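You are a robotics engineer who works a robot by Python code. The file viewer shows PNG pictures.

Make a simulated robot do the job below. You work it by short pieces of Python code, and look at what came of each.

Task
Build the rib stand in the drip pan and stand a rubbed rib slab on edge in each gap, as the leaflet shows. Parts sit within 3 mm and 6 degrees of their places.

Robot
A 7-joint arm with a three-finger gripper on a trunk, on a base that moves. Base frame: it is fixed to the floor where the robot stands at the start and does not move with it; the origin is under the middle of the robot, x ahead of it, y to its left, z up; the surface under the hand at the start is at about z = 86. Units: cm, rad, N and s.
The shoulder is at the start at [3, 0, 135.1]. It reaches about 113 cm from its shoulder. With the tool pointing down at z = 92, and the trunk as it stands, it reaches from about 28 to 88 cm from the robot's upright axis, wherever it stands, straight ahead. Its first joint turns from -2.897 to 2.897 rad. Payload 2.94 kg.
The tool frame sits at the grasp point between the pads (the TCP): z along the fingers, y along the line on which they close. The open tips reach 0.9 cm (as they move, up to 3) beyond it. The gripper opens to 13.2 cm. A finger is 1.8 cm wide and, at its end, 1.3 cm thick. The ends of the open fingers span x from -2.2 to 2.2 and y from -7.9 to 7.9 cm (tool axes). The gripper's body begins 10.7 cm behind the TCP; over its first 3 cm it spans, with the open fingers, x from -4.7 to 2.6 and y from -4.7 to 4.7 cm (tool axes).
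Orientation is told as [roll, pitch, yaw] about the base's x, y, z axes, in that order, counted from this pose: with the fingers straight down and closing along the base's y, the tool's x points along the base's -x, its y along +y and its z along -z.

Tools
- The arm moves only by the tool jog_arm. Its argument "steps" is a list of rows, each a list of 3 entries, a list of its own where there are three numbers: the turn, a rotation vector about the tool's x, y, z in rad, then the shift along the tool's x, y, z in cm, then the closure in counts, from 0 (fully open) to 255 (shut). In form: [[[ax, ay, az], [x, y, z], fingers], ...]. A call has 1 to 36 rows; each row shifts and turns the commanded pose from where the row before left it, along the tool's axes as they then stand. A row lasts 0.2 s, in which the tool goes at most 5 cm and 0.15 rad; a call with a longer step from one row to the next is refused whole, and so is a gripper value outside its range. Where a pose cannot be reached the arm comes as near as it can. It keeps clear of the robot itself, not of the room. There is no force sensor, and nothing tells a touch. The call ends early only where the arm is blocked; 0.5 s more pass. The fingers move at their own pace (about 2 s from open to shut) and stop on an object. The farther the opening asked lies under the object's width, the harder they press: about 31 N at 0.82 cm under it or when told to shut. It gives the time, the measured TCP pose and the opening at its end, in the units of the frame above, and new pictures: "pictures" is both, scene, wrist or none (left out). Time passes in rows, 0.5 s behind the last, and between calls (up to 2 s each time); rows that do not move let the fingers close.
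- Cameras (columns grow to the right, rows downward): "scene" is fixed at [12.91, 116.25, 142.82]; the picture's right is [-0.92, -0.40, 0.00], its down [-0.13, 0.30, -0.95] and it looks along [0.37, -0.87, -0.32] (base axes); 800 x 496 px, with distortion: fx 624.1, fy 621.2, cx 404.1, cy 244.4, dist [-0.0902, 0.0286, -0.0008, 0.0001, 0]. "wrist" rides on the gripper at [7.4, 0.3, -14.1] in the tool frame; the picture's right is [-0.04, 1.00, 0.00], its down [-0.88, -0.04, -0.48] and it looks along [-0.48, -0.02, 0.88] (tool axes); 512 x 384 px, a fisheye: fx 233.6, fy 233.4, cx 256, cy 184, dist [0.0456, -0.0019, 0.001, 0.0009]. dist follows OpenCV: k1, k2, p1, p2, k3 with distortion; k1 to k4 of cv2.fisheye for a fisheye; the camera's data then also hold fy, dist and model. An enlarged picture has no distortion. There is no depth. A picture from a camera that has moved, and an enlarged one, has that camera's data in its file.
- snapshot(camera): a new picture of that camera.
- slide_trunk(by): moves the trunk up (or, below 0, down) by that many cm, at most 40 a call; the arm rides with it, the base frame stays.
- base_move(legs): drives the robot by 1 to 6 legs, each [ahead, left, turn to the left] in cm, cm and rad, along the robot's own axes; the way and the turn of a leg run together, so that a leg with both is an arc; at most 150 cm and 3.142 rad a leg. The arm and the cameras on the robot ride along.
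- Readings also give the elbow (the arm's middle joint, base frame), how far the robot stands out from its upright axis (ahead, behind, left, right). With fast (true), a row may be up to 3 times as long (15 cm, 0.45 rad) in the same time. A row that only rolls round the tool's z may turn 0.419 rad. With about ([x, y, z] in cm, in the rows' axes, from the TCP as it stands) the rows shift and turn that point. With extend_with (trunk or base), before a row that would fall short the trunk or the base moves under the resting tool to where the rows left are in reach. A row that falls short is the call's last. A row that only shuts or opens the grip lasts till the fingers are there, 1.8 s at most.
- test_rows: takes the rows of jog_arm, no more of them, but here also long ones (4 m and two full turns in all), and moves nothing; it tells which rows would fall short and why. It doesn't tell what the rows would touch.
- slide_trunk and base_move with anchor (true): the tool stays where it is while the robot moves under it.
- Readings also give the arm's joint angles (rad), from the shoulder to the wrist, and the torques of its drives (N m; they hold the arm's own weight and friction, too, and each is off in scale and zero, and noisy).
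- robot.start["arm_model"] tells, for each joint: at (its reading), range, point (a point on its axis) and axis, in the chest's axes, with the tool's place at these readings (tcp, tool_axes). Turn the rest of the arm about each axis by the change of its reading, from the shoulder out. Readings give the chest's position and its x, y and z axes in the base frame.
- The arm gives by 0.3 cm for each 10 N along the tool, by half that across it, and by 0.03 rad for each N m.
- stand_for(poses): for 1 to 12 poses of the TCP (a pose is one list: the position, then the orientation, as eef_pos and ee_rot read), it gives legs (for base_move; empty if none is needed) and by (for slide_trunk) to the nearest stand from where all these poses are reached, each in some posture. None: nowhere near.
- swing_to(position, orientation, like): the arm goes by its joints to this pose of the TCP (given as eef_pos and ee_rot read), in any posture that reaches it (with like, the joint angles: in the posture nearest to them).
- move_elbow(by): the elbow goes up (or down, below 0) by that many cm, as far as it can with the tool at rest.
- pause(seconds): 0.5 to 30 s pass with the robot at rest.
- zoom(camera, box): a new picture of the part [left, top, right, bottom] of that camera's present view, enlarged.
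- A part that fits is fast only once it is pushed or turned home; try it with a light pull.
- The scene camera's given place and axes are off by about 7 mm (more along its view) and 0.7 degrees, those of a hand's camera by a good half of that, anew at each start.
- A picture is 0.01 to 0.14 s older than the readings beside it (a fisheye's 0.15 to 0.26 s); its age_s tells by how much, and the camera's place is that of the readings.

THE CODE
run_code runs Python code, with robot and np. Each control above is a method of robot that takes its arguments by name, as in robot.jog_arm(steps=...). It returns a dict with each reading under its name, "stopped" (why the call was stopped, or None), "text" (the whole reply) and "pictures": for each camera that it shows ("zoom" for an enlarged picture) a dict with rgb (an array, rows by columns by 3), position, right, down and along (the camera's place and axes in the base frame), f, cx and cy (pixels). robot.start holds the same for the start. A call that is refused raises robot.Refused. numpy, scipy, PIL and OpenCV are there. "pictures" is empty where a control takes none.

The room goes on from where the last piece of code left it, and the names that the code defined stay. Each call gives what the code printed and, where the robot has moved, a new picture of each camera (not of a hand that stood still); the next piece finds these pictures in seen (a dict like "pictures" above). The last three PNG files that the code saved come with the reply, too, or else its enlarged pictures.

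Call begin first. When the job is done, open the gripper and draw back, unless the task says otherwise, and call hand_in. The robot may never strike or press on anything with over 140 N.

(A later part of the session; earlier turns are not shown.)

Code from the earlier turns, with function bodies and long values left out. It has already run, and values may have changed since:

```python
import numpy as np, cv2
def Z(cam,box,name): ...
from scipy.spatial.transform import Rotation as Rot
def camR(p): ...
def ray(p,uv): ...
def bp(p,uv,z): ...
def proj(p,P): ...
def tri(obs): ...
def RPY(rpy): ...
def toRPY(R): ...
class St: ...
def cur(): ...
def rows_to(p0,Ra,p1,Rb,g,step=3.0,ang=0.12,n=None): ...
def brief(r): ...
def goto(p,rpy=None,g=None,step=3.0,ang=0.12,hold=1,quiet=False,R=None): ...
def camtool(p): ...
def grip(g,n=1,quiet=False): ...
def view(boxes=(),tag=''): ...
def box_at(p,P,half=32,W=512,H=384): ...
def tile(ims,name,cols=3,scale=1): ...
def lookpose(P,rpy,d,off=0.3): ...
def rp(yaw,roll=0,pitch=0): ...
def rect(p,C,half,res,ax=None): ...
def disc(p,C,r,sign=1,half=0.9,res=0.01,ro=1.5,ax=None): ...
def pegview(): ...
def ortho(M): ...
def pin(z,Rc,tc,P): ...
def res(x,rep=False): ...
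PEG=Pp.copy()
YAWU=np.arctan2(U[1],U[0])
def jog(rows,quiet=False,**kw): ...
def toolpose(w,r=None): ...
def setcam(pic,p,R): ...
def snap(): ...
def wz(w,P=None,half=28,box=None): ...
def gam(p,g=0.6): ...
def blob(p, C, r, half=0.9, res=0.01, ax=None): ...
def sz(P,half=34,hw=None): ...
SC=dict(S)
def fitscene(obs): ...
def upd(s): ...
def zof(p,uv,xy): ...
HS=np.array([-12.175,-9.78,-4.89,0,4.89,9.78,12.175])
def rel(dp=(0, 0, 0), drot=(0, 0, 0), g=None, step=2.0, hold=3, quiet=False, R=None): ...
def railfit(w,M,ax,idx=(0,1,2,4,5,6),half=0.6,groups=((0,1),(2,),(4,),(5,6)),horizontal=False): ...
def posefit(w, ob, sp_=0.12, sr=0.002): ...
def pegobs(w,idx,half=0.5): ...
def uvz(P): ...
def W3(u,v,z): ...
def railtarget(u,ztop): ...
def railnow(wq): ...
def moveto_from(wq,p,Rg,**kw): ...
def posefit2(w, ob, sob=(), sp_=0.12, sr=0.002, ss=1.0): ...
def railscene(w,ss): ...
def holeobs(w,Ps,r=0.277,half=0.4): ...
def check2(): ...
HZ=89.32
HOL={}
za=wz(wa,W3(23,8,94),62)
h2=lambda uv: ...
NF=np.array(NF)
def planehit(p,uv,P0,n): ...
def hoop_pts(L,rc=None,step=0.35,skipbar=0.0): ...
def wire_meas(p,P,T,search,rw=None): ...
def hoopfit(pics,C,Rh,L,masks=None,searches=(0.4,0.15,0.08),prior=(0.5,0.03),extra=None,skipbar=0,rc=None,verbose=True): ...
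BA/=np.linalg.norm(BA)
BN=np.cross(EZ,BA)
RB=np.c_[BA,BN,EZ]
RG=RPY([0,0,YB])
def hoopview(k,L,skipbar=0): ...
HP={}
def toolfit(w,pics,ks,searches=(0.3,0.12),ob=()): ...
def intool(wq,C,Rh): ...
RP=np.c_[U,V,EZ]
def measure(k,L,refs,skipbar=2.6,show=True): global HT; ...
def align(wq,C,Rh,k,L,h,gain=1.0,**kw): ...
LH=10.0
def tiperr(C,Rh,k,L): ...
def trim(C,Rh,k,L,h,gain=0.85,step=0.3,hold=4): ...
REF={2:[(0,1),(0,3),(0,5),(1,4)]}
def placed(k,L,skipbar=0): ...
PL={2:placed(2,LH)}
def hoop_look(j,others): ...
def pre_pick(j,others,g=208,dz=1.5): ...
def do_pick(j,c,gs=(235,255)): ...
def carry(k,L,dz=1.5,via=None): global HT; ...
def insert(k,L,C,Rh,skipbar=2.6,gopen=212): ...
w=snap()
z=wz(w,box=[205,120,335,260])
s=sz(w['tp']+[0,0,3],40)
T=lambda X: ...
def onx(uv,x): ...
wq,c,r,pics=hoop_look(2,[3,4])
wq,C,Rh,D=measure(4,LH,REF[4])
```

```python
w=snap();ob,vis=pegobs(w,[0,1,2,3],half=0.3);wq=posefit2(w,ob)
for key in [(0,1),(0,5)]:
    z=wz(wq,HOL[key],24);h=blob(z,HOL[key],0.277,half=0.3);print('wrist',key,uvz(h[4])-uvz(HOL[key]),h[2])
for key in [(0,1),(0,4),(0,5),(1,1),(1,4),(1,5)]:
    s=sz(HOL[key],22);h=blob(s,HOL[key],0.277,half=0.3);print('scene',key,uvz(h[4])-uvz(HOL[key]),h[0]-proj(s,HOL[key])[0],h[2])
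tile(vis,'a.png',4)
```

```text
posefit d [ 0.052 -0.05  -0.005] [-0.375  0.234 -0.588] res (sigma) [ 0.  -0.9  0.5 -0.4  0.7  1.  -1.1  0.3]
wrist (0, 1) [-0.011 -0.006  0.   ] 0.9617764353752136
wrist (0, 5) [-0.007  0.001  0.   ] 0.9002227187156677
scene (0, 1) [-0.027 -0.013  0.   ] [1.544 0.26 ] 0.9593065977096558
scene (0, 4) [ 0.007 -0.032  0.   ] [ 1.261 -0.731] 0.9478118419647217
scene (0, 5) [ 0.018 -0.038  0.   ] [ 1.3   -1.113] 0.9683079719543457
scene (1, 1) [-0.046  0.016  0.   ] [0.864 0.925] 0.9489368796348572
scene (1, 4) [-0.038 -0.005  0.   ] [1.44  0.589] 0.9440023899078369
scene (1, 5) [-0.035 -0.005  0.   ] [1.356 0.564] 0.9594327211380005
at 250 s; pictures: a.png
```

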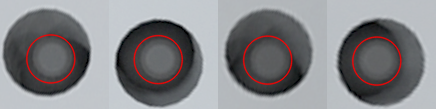

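```python
Rc=camR(SC);Rc=Rc@Rot.from_rotvec([0,-1.3/s['f'],0]).as_matrix();SC['right'],SC['down'],SC['along']=Rc.T
upd(s);print(h[0]-proj(s,HOL[1,5])[0])
_holeobs=holeobs
def holeobs(w,Ps,r=0.277,half=0.4):
    ob=_holeobs(w,Ps,r,half) if Ps else []
    for i in PEGREF:
        z=wz(w,PEG[i],24);hh=blob(z,PEG[i]+[0,0,0.08],0.44,half=half)
        dP=hh[4]-PEG[i]-[0,0,0.08]
        d=disc(z,PEG[i]+dP,0.16,half=0.12)
        if hh[2]>0.7 and d[1]>0.7: ob.append((z,d[0],PEG[i]))
        else: print('weak peg',i,round(hh[2],2),round(d[1],2))
    return ob
PEGREF=[0,1,2,3];REF[4]=[]
wq,C,Rh,D=measure(4,LH,REF[4],show=False)
trim(C,Rh,4,LH,0.17,gain=1.0)
wq,C,Rh,D=measure(4,LH,REF[4])
```

```text
[0.006 0.598]
posefit d [ 0.042 -0.046 -0.003] [-0.591 -0.484 -0.784] res (sigma) [ 0.7  0.8  0.8 -0.3 -0.8 -0.2 -0.8 -0.2]
 n 30 inl 30 med |e| cm 0.0013 rw 0.253
 n 8 inl 6 med |e| cm 0.0114 rw 0.249
 n 64 inl 56 med |e| cm 0.0051 rw 0.249
 n 18 inl 18 med |e| cm 0.0034 rw 0.25
 n 41 inl 41 med |e| cm 0.0033 rw 0.25
hoop in tool [-0.01  -0.029  1.315] rot [ 2.619 -5.438  0.104]
tips-holes near [ 0.125 -0.059  0.244] far [ 0.123 -0.024  0.274] rot [-3.276 -2.743  3.04 ]
t 251.4 pos [71.45, 23.93, 100.76] rot [-0.005, 0.004, -0.408] w 0.44 stopped None
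posefit d [ 0.055 -0.057  0.067] [ 0.521 -0.182 -0.722] res (sigma) [ 0.4  0.6  0.8 -0.5 -0.3 -0.1 -1.   0.2]
 n 30 inl 30 med |e| cm 0.0016 rw 0.254
 n 8 inl 6 med |e| cm 0.0099 rw 0.248
 n 64 inl 58 med |e| cm 0.0044 rw 0.249
 n 21 inl 21 med |e| cm 0.0032 rw 0.251
 n 39 inl 39 med |e| cm 0.0046 rw 0.251
hoop in tool [-0.024 -0.03   1.327] rot [ 2.519 -4.567 -0.167]
tips-holes near [-0.042 -0.014  0.16 ] far [-0.045  0.022  0.18 ] rot [-2.692 -1.875  3.113]
at 251 s; pictures: scene, wrist, a.png, b.png
```

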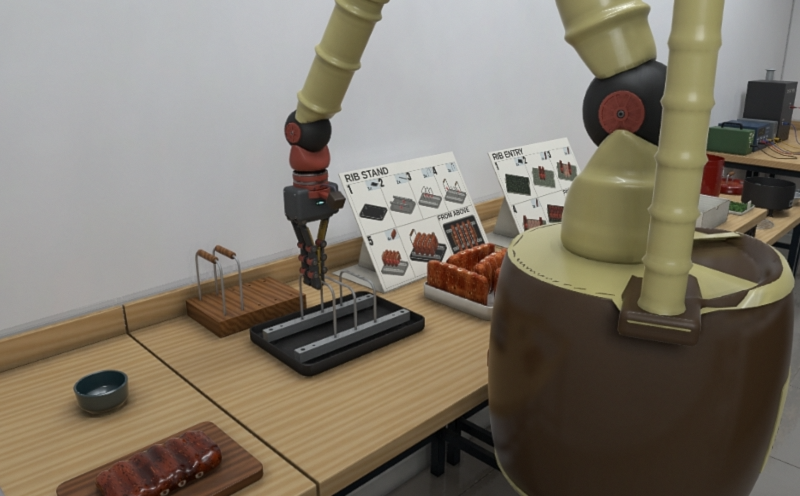

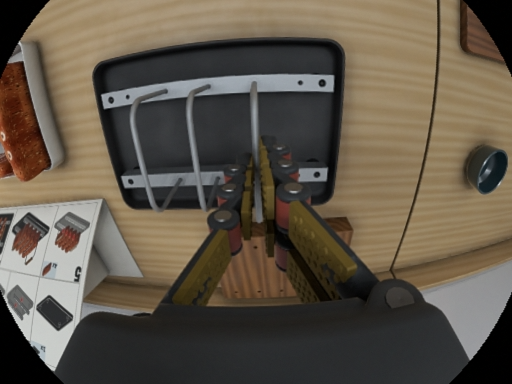

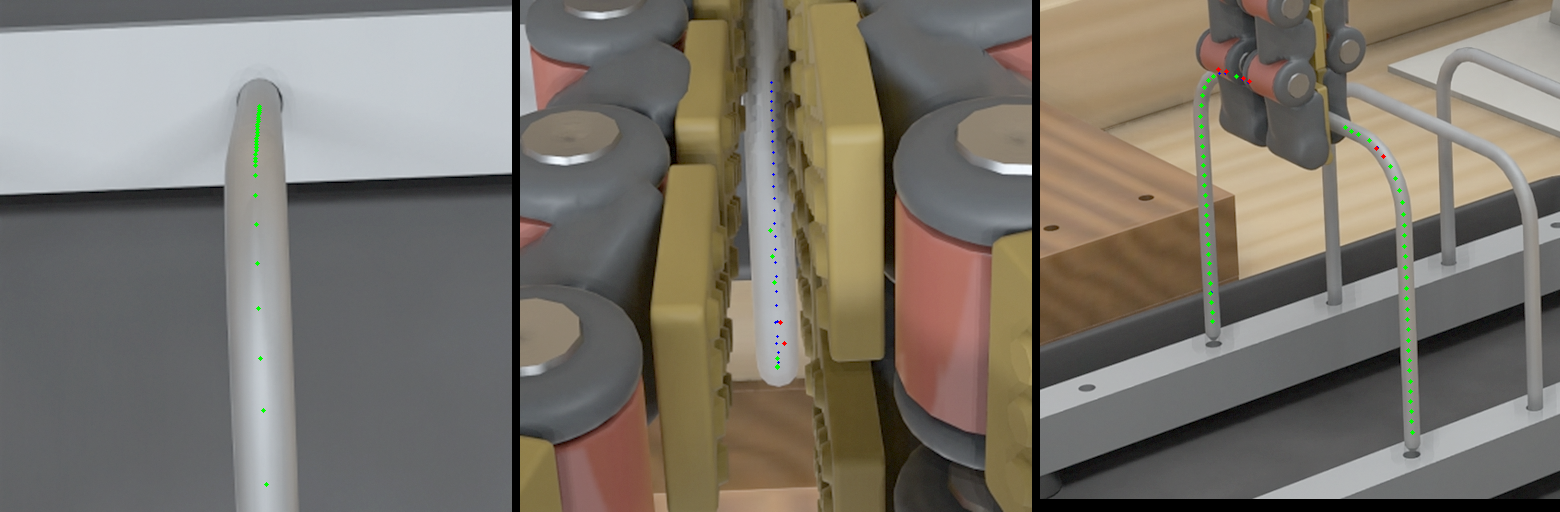

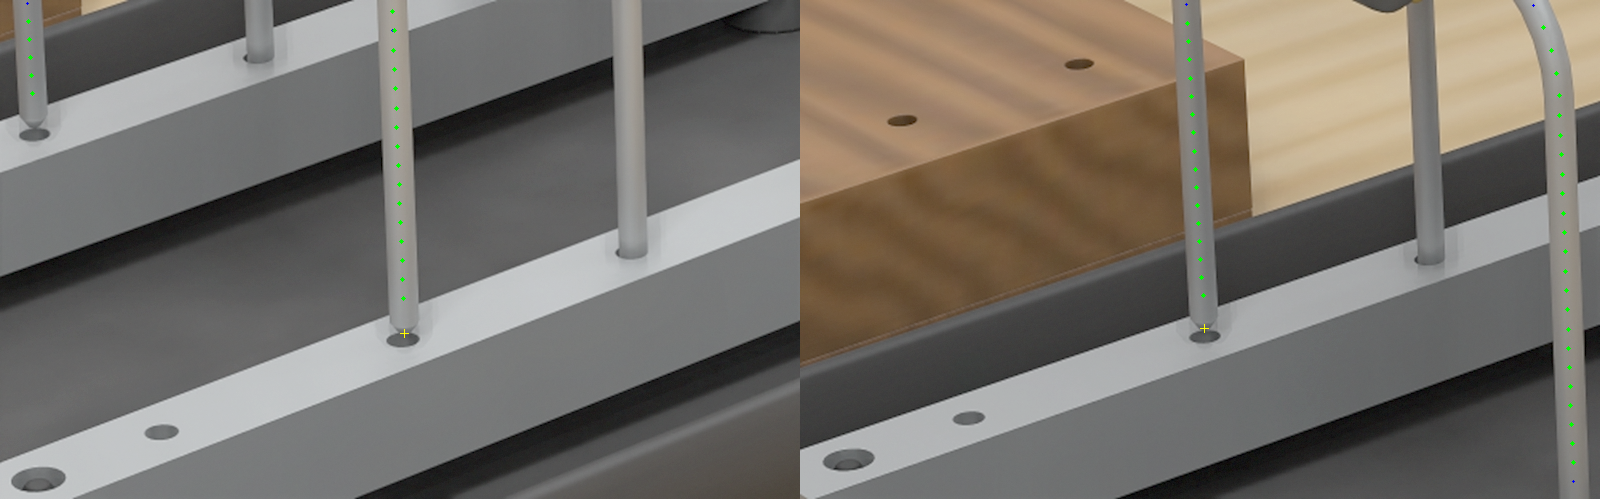

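```python
insert(4,LH,C,Rh)
goto(W3(-2,9,108),R=RPY([0,0,YAWU]),g=208,hold=5)
def placed(k,L,skipbar=0,refs=()):
    w=snap();ob=holeobs(w,[HOL[r] for r in refs],half=0.5);wq=posefit2(w,ob)
    C=W3(0,HS[k],HZ-1.7+L);z=wz(wq,C-[0,0,3],60);s=sz(C-[0,0,L*0.4],int(L*4.2))
    C,Rh,vis=hoopfit([z,s],C,RP,L-2.0,skipbar=skipbar);print('placed',k,uvz(C),Rot.from_matrix(RP.T@Rh).as_rotvec()*1000);tile(vis,'a.png',2)
    return C,Rh
PL[4]=placed(4,LH)
```

```text
t 253.5 pos [71.64, 23.76, 99.88] rot [-0.005, 0.004, -0.408] w 0.44 stopped None
[0.35, -36.63, -13.15, -8.78, -0.36, -0.12, -0.21]
posefit d [0.    0.062 0.053] [-0.288  0.439 -0.081] res (sigma) [ 0.2 -0.2  0.6 -0.4  0.2  0.6 -1.1  0.1]
 n 30 inl 30 med |e| cm 0.0012 rw 0.253
 n 8 inl 5 med |e| cm 0.0086 rw 0.248
 n 60 inl 56 med |e| cm 0.0063 rw 0.249
 n 22 inl 22 med |e| cm 0.0023 rw 0.251
 n 42 inl 42 med |e| cm 0.0038 rw 0.251
hoop in tool [-0.021 -0.03   1.32 ] rot [ 0.696 -4.73  -0.192]
tips-holes near [ 0.042 -0.043 -0.78 ] far [ 0.039 -0.007 -0.765] rot [-4.377 -1.412  3.133]
t 256.0 pos [71.69, 23.77, 98.94] rot [-0.007, 0.006, -0.408] w 0.44 stopped None
[0.2, -33.33, -12.71, -8.26, -0.33, -0.72, 0.0]
posefit d [-0.071  0.06   0.023] [1.876 0.206 0.03 ] res (sigma) [ 0.1 -0.1  0.7 -0.7  0.4  0.4 -1.3  0.5]
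 n 30 inl 30 med |e| cm 0.0012 rw 0.252
 n 8 inl 6 med |e| cm 0.0052 rw 0.251
 n 55 inl 51 med |e| cm 0.0066 rw 0.25
 n 24 inl 24 med |e| cm 0.0038 rw 0.251
 n 44 inl 44 med |e| cm 0.0033 rw 0.251
hoop in tool [-0.013 -0.03   1.321] rot [ 1.138 -4.104 -0.183]
tips-holes near [ 0.    -0.034 -1.705] far [-0.002  0.002 -1.73 ] rot [-4.461  2.255  3.101]
t 258.1 pos [71.49, 23.94, 98.8] rot [0.001, 0.0, -0.409] w 2.2 stopped None
t 259.4 pos [71.62, 23.85, 102.76] rot [0.001, 0.0, -0.409] w 2.2 stopped None
t 261.2 pos [71.67, 28.3, 108.13] rot [-0.005, 0.001, -0.419] w 2.38 stopped None
weak peg 3 0.34 0.24
posefit d [-0.191  0.007 -0.049] [ 0.223  0.947 -0.465] res (sigma) [ 0.   0.  -0.  -0.  -0.  -0.1]
 n 48 inl 20 med |e| cm 0.0362 rw 0.246
 n 70 inl 68 med |e| cm 0.0032 rw 0.248
placed 4 [ 0.064  4.872 97.605] [2.55  3.616 1.608]
at 261 s; pictures: scene, wrist, b.png, a.png
```

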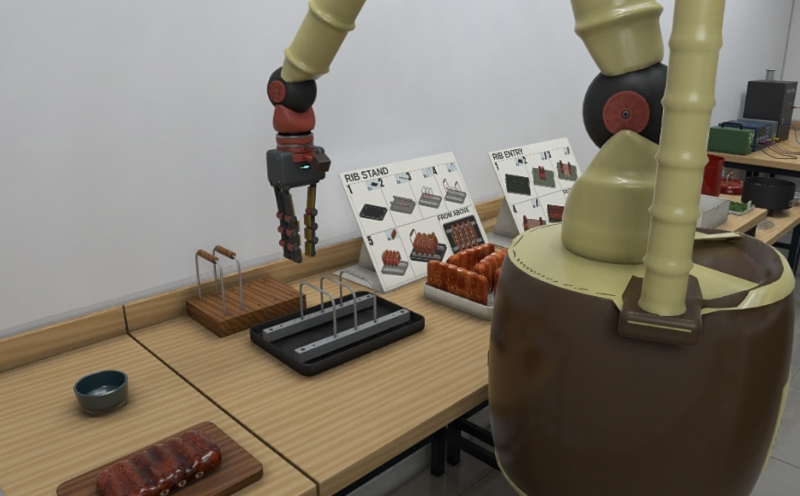

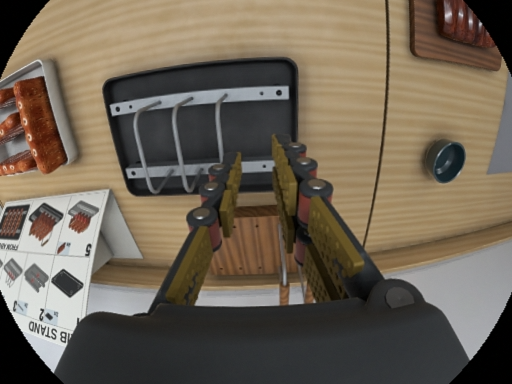

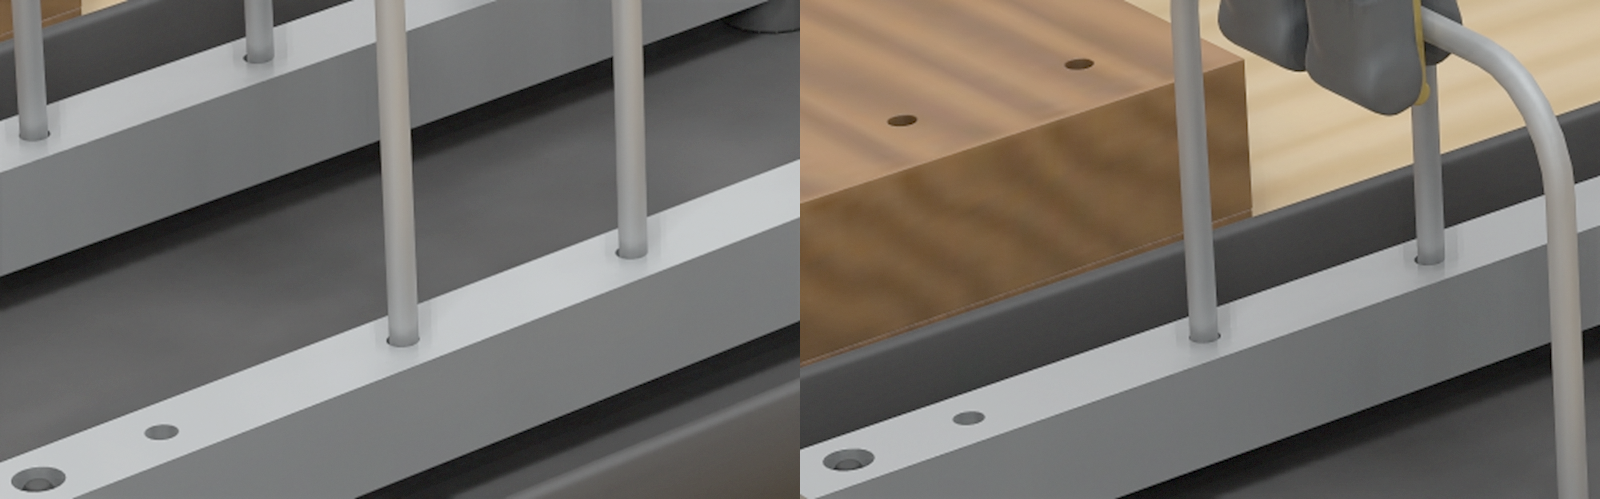

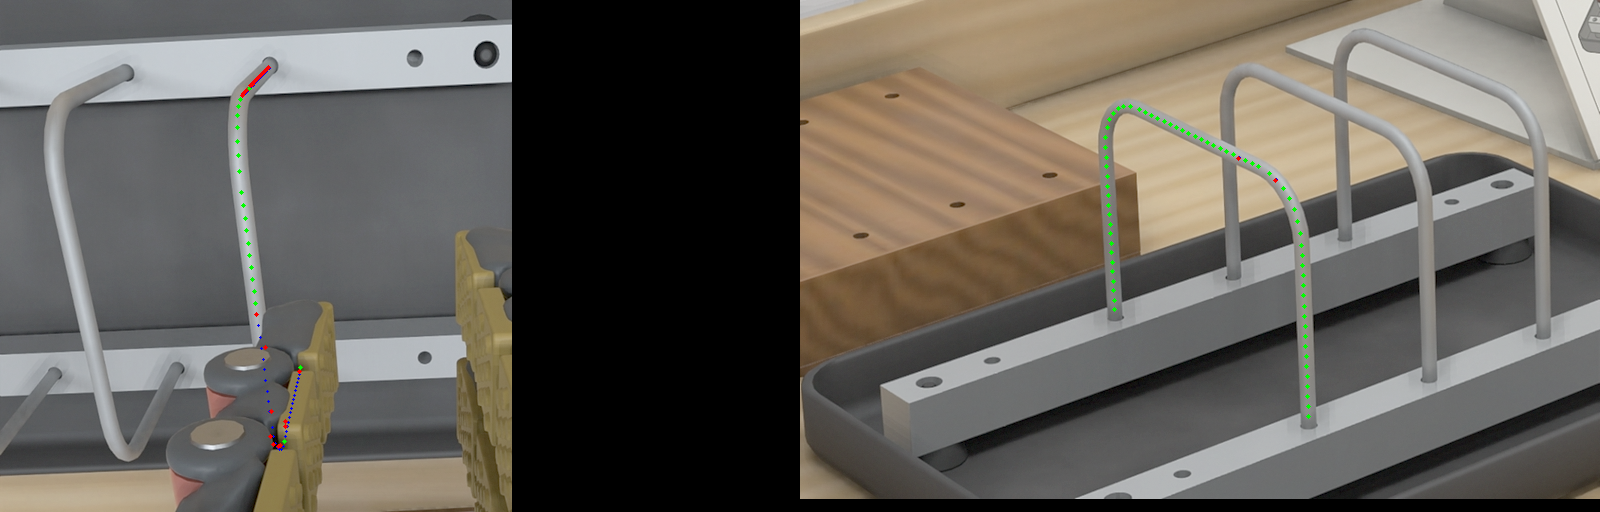

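```python
goto(W3(12,12,112),R=RG,hold=5)
w=snap();ob,vis=pegobs(w,[2,3],half=0.5);ob+=_holeobs(w,[HOL[1,5],HOL[1,1]],half=0.5);wq=posefit2(w,ob)
zb=wz(wq,W3(22,14,97),60);sb2=sz(W3(22,14,96),45);vv=[]
for j in (3,4):
    C,Rh,vis=hoopfit([zb,za,sb2],HP[j][0],HP[j][1],HP[j][2],skipbar=3.6,prior=(0.2,0.01));HP[j]=(C,Rh,HP[j][2]);print(j,uvz(C),Rot.from_matrix(RB.T@Rh).as_rotvec());vv=vis
tile([vv[0],vv[2]],'b.png',2)
wq,c,r=pre_pick(3,[4],g=206)
```

```text
t 263.5 pos [85.11, 25.67, 112.0] rot [0.002, -0.002, -0.39] w 2.38 stopped None
posefit d [ 0.074 -0.027 -0.001] [-0.603 -0.238 -0.74 ] res (sigma) [-0.4 -0.6 -0.4 -0.3  0.4  0.3  0.3  0.4]
 n 50 inl 25 med |e| cm 0.0239 rw 0.251
 n 60 inl 49 med |e| cm 0.0067 rw 0.249
 n 65 inl 59 med |e| cm 0.0039 rw 0.246
3 [ 22.093  12.083 101.004] [ 0.01  -0.004 -0.002]
 n 46 inl 10 med |e| cm 0.0526 rw 0.254
 n 59 inl 54 med |e| cm 0.003 rw 0.249
 n 67 inl 64 med |e| cm 0.0018 rw 0.246
4 [ 22.04   16.073 100.998] [ 0.011 -0.002 -0.002]
t 265.2 pos [94.94, 21.4, 109.69] rot [0.002, 0.005, -0.4] w 2.57 stopped None
t 266.6 pos [94.71, 21.56, 106.6] rot [-0.006, 0.0, -0.39] w 2.57 stopped None
toolfit d [-0.03   0.03  -0.018] [-2.527 -0.787 -1.008] n 157 inl 126 med 0.006605980034781363
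hoop in tool [-0.06  -0.084  5.556] rot [17.795 -2.227 -6.787]
t 268.5 pos [94.72, 21.47, 102.48] rot [-0.006, 0.0, -0.39] w 2.57 stopped None
toolfit d [-0.033  0.121  0.134] [-3.489 -1.576 -0.357] n 151 inl 122 med 0.004638768975368071
hoop in tool [-0.095 -0.012  1.62 ] rot [18.605 -1.63  -6.732]
at 269 s; pictures: scene, wrist, b.png, a.png
```

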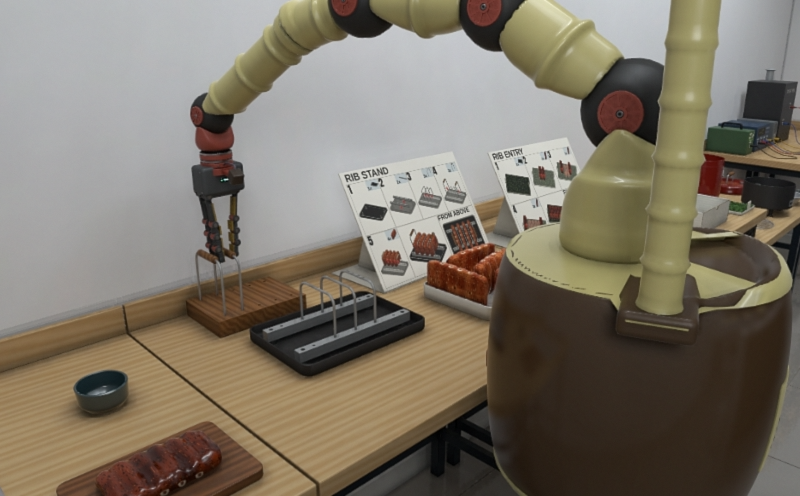

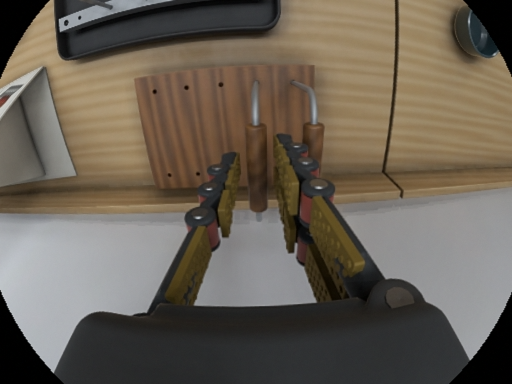

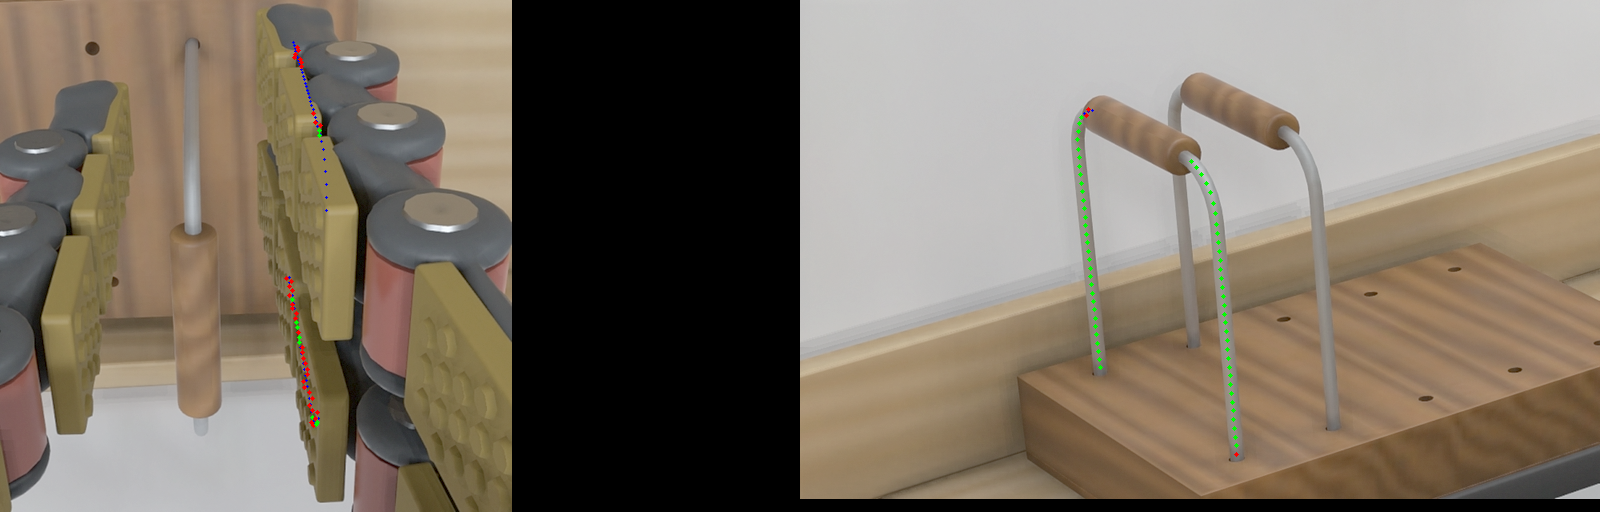

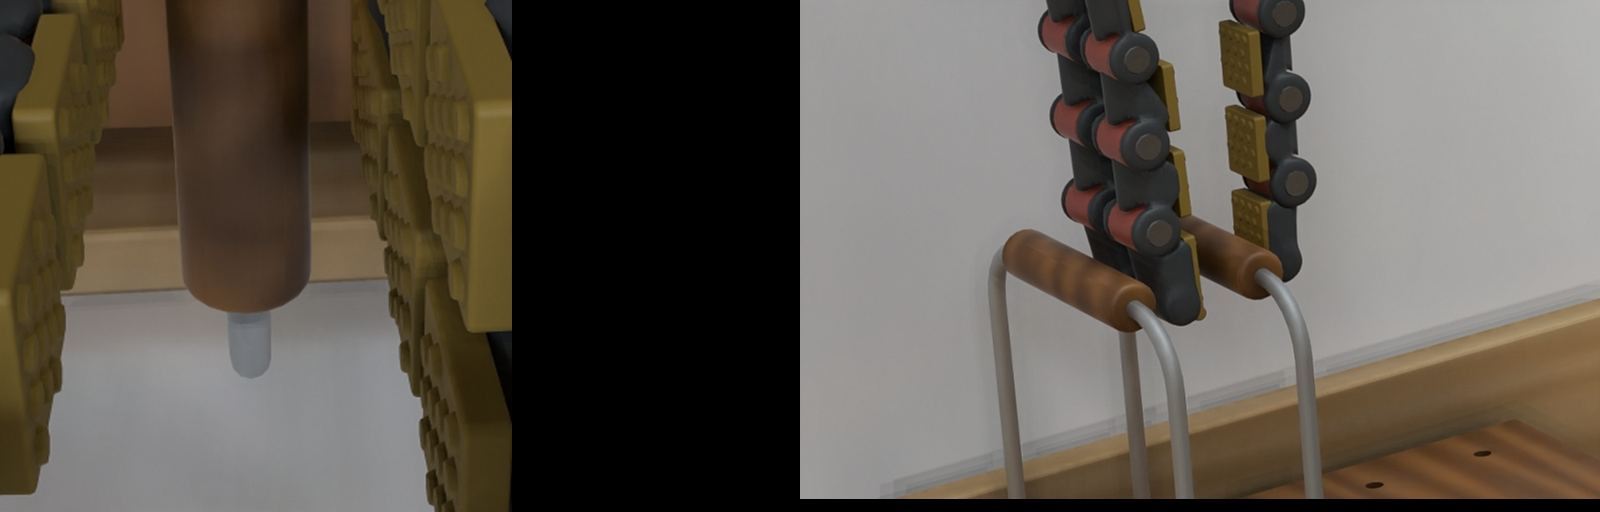

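```python
rel([0,0,0],0.006*BA+[0,0,-0.003],hold=2)
do_pick(3,[0,0.07,0],gs=(220,255))
```

```text
t 269.2 pos [94.65, 21.36, 102.59] rot [0.003, -0.006, -0.391] w 2.57 stopped None
t 272.7 pos [94.74, 21.68, 102.43] rot [0.001, -0.001, -0.4] w 1.45 stopped None
[1.05, -52.83, -16.5, -14.02, -0.18, -0.63, -0.25]
t 276.3 pos [94.84, 21.55, 107.13] rot [0.001, -0.001, -0.4] w 1.45 stopped None
[0.92, -52.29, -16.62, -13.92, -0.19, -0.25, -0.17]
block hole moved [-0.51 -0.51  0.  ]
at 276 s; pictures: scene, wrist, a.png
```

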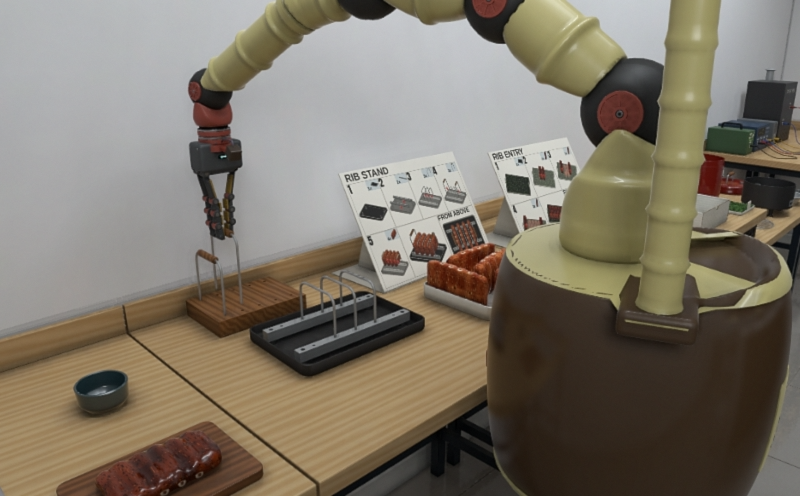

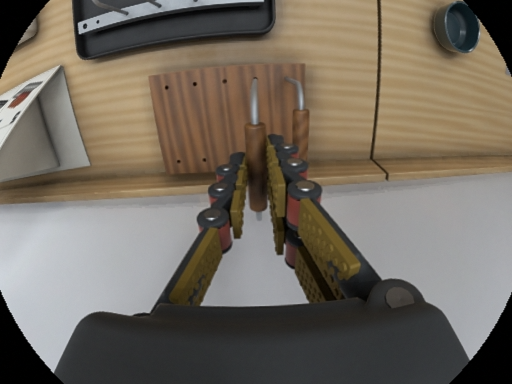

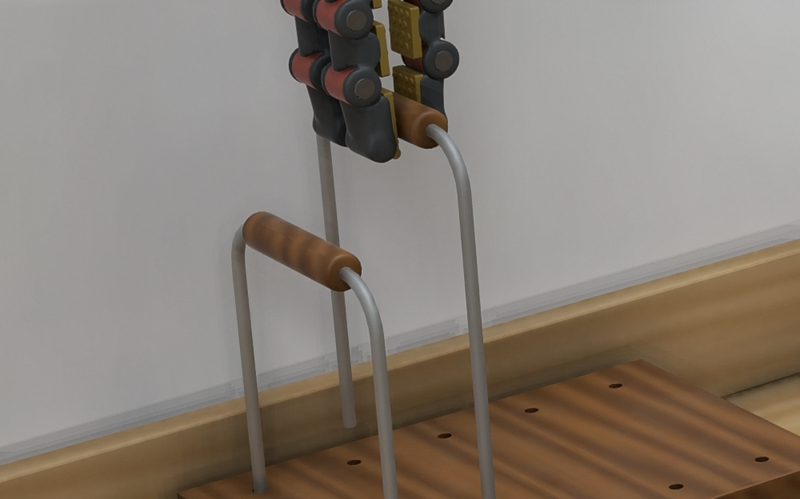

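```python
s0=sz(NF[2]+[0,0,1],30)
for j in (1,2,3):
    h=blob(s0,NF[j],0.28,half=0.5);print('block hole',j,h[4]-NF[j],round(h[2],2))
    assert np.linalg.norm(h[4]-NF[j])<0.15
LT=14.5
REF[1]=[(0,5),(1,5)];PEGREF=[0,1,3]
carry(1,LT,dz=1.6,via=[(21,8),(14.5,HS[1])])
wq,C,Rh,D=measure(1,LT,REF[1],skipbar=3.6)
```

```text
block hole 1 [-0.002  0.025  0.   ] 0.93
block hole 2 [-0.026  0.043  0.   ] 0.94
block hole 3 [ 0.016 -0.013  0.   ] 0.92
t 284.7 pos [65.93, 10.17, 106.32] rot [0.005, -0.004, -0.417] w 1.45 stopped None
posefit d [-0.15  -0.012  0.1  ] [ 0.81  -0.215 -1.136] res (sigma) [-0.6  0.1  0.2 -0.2 -0.  -0.2  0.5 -0.  -0.   0.4]
 n 36 inl 21 med |e| cm 0.0054 rw 0.253
 n 3 inl 3 med |e| cm 0.0068 rw 0.249
 n 83 inl 70 med |e| cm 0.0057 rw 0.245
 n 14 inl 14 med |e| cm 0.0033 rw 0.243
 n 37 inl 37 med |e| cm 0.0053 rw 0.243
hoop in tool [-0.277 -0.03   1.593] rot [12.025  7.577  1.152]
tips-holes near [0.39  0.09  1.023] far [0.394 0.046 0.983] rot [17.473  3.613 -4.508]
at 285 s; pictures: scene, wrist, a.png, b.png
```

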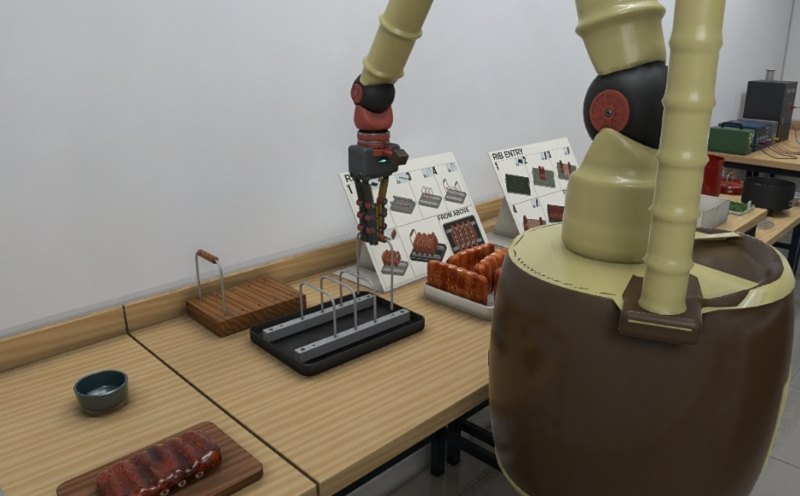

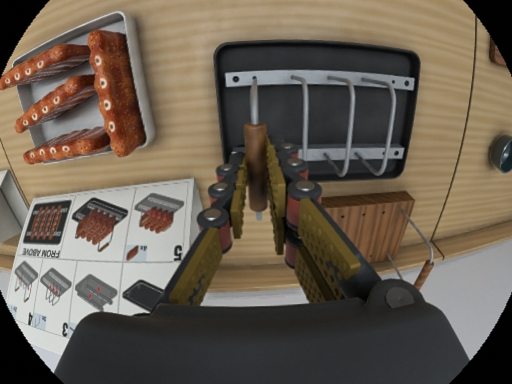

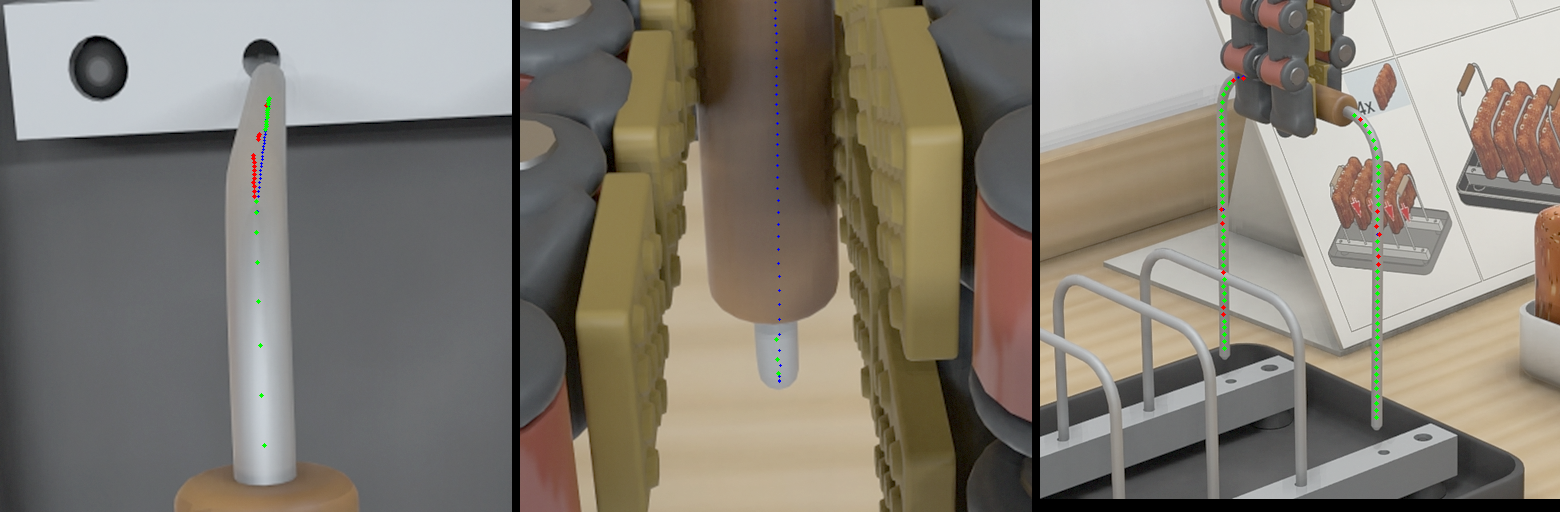

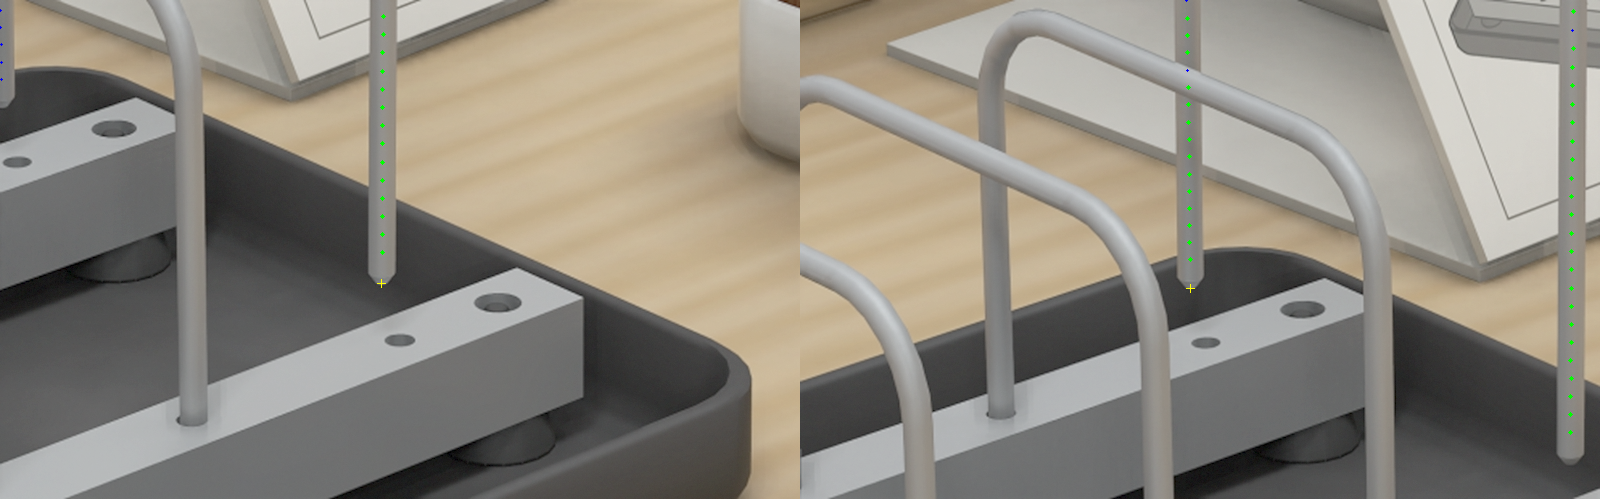

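```python
align(wq,C,Rh,1,LT,0.5,gain=0.8,step=0.5,hold=4)
wq,C,Rh,D=measure(1,LT,REF[1],skipbar=3.6,show=False)
trim(C,Rh,1,LT,0.2,gain=0.9)
wq,C,Rh,D=measure(1,LT,REF[1],skipbar=3.6)
```

```text
t 285.9 pos [65.59, 10.35, 106.12] rot [-0.009, -0.007, -0.413] w 1.45 stopped None
posefit d [ 0.001  0.026 -0.   ] [ 0.695  0.343 -0.105] res (sigma) [-0.5  0.   0.4 -0.6  0.1  0.1  0.6 -0.3 -0.6  0.7]
 n 42 inl 42 med |e| cm 0.0027 rw 0.256
 n 5 inl 5 med |e| cm 0.0066 rw 0.249
 n 83 inl 74 med |e| cm 0.0056 rw 0.243
 n 15 inl 15 med |e| cm 0.0045 rw 0.243
 n 15 inl 13 med |e| cm 0.0081 rw 0.247
hoop in tool [-0.117 -0.03   1.552] rot [10.53   6.915  0.838]
tips-holes near [-0.01  -0.037  0.703] far [-0.006 -0.039  0.698] rot [ 1.842  0.45  -0.649]
t 287.2 pos [65.48, 10.48, 105.64] rot [-0.009, -0.007, -0.413] w 1.45 stopped None
posefit d [ 0.033 -0.003 -0.009] [ 1.496  1.132 -0.51 ] res (sigma) [-0.4  0.2 -0.5 -1.1 -0.2  0.1  0.8  0.6  0.4  0.4]
 n 42 inl 42 med |e| cm 0.0033 rw 0.261
 n 5 inl 5 med |e| cm 0.0059 rw 0.249
 n 83 inl 71 med |e| cm 0.0048 rw 0.246
 n 17 inl 17 med |e| cm 0.0053 rw 0.243
 n 18 inl 18 med |e| cm 0.007 rw 0.246
hoop in tool [-0.128 -0.029  1.551] rot [10.252  6.275  0.927]
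tips-holes near [-0.061  0.075  0.259] far [-0.057  0.073  0.24 ] rot [ 2.488  1.705 -0.667]
at 287 s; pictures: scene, wrist, a.png, b.png
```

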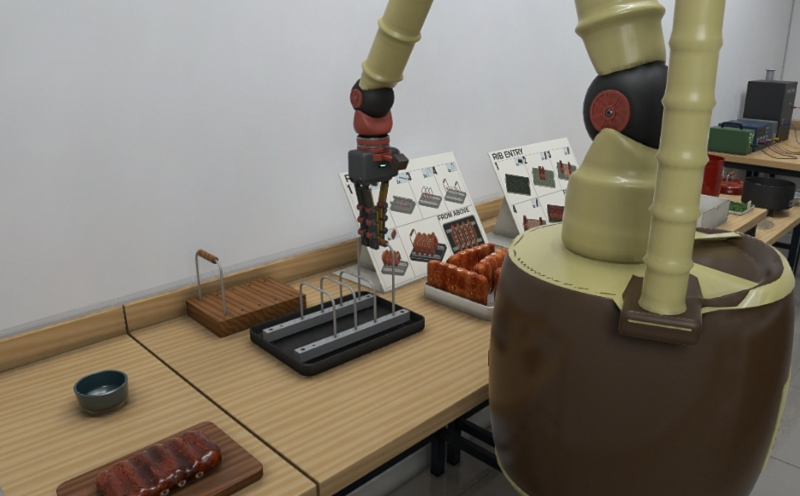

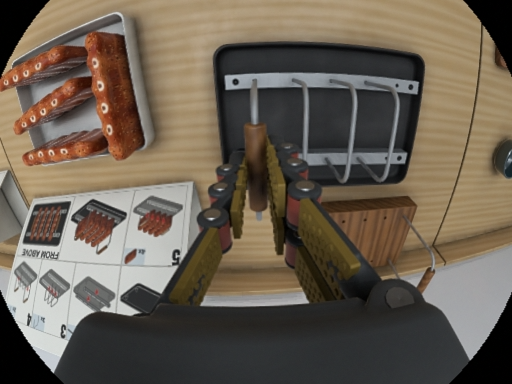

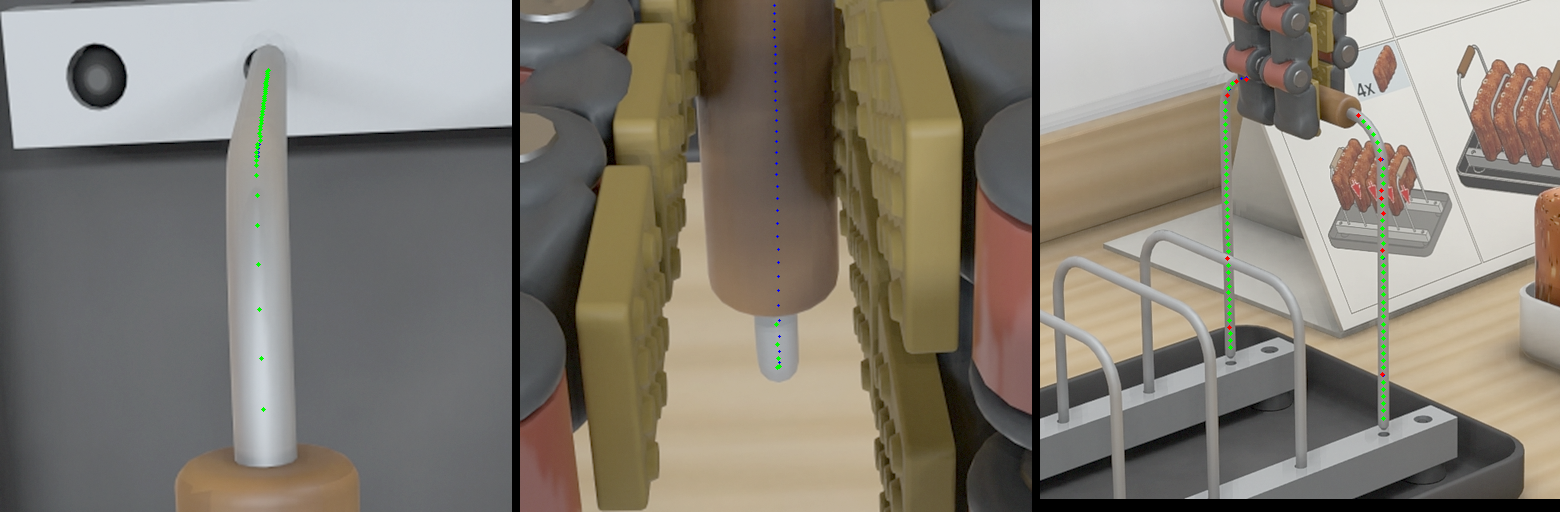

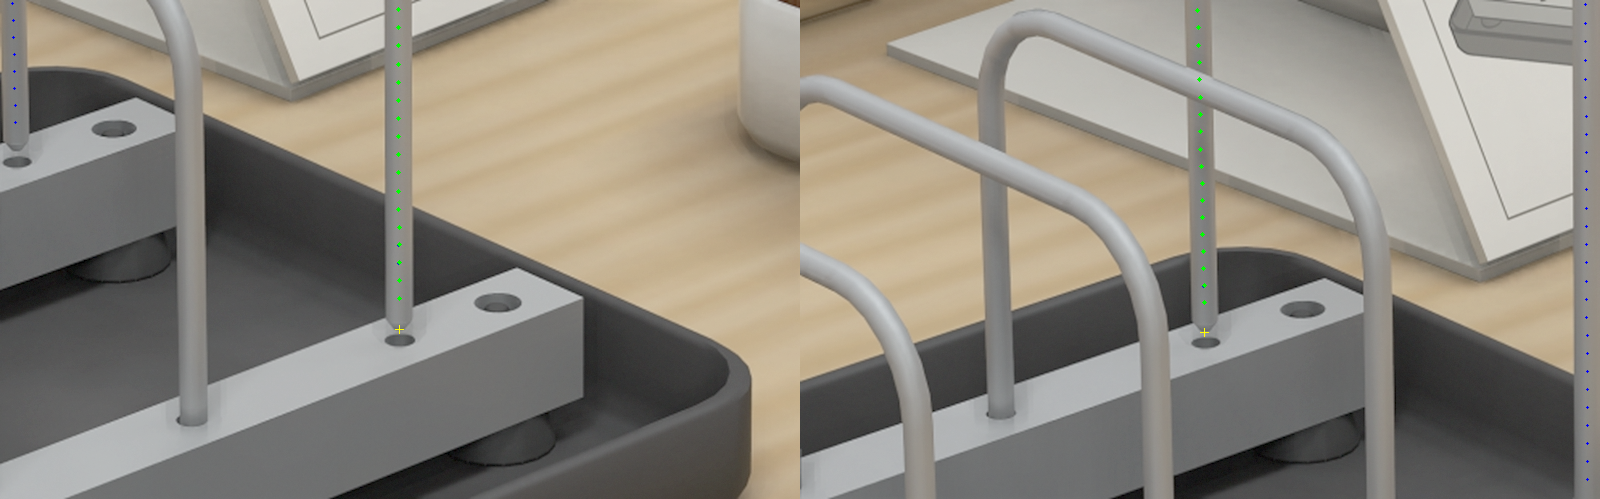

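```python
trim(C,Rh,1,LT,0.15,gain=0.7)
wq,C,Rh,D=measure(1,LT,REF[1],skipbar=3.6,show=False)
insert(1,LT,C,Rh,skipbar=3.6,gopen=198)
goto(W3(-2,-6,113),R=RPY([0,0,YAWU]),hold=5)
PEGREF=[0,1,3]
PL[1]=placed(1,LT,skipbar=3.6)
```

```text
t 288.5 pos [65.63, 10.32, 105.34] rot [-0.009, -0.007, -0.413] w 1.45 stopped None
posefit d [0.026 0.044 0.147] [ 1.192  0.976 -0.415] res (sigma) [ 0.1  1.3  0.2 -0.4 -0.3 -0.1  0.2 -0.5 -0.1 -0.2]
 n 42 inl 42 med |e| cm 0.0015 rw 0.248
 n 5 inl 5 med |e| cm 0.002 rw 0.255
 n 83 inl 74 med |e| cm 0.0056 rw 0.245
 n 17 inl 17 med |e| cm 0.0048 rw 0.243
 n 18 inl 16 med |e| cm 0.007 rw 0.245
hoop in tool [-0.037 -0.027  1.627] rot [11.813  7.497  0.221]
tips-holes near [-0.019  0.064  0.104] far [-0.015  0.055  0.07 ] rot [ 2.84   3.075 -1.344]
t 290.3 pos [65.59, 10.26, 104.62] rot [-0.011, -0.006, -0.415] w 1.45 stopped None
[-0.05, -34.62, -13.92, -10.46, -0.27, -0.31, -0.29]
posefit d [0.007 0.053 0.044] [ 0.796 -0.885  0.904] res (sigma) [-0.6 -0.2  0.3 -0.6  0.   0.   0.5  0.  -0.2  0.8]
 n 42 inl 42 med |e| cm 0.0026 rw 0.259
 n 5 inl 5 med |e| cm 0.0056 rw 0.247
 n 78 inl 67 med |e| cm 0.006 rw 0.244
 n 17 inl 17 med |e| cm 0.0075 rw 0.244
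 n 17 inl 16 med |e| cm 0.0089 rw 0.247
hoop in tool [-0.122 -0.028  1.545] rot [11.622  6.742  1.123]
tips-holes near [ 0.094 -0.048 -0.684] far [ 0.098 -0.042 -0.69 ] rot [0.43  0.474 0.067]
t 292.8 pos [65.64, 10.33, 103.65] rot [-0.013, -0.009, -0.413] w 1.45 stopped None
[0.29, -30.18, -11.61, -8.12, -0.24, 0.44, -0.13]
posefit d [ 0.032 -0.02  -0.023] [ 0.567 -0.463 -1.112] res (sigma) [-0.6  0.2  0.2 -1.5 -0.3 -0.1  0.5  0.9  0.3  0.7]
 n 42 inl 37 med |e| cm 0.0032 rw 0.259
 n 5 inl 5 med |e| cm 0.0074 rw 0.249
 n 72 inl 64 med |e| cm 0.0052 rw 0.245
 n 17 inl 17 med |e| cm 0.008 rw 0.245
 n 18 inl 16 med |e| cm 0.0075 rw 0.246
hoop in tool [-0.114 -0.028  1.544] rot [13.517  6.943  1.263]
tips-holes near [ 0.062 -0.04  -1.727] far [ 0.066 -0.038 -1.712] rot [ 1.26  -1.328 -0.249]
t 295.1 pos [65.5, 10.27, 103.71] rot [-0.011, -0.011, -0.414] w 2.96 stopped None
t 296.4 pos [65.47, 10.36, 107.58] rot [-0.011, -0.011, -0.414] w 2.96 stopped None
t 298.0 pos [65.58, 14.34, 113.0] rot [0.001, 0.001, -0.409] w 2.94 stopped None
posefit d [ 0.051  0.014 -0.032] [ 0.123  1.24  -1.007] res (sigma) [-0.2  0.   0.4  0.7 -0.1 -0.7]
 n 73 inl 45 med |e| cm 0.0129 rw 0.255
 n 75 inl 53 med |e| cm 0.0155 rw 0.244
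placed 1 [  0.087  -9.242 102.102] [-46.671  -7.158   2.979]
at 298 s; pictures: scene, wrist, b.png, a.png
```

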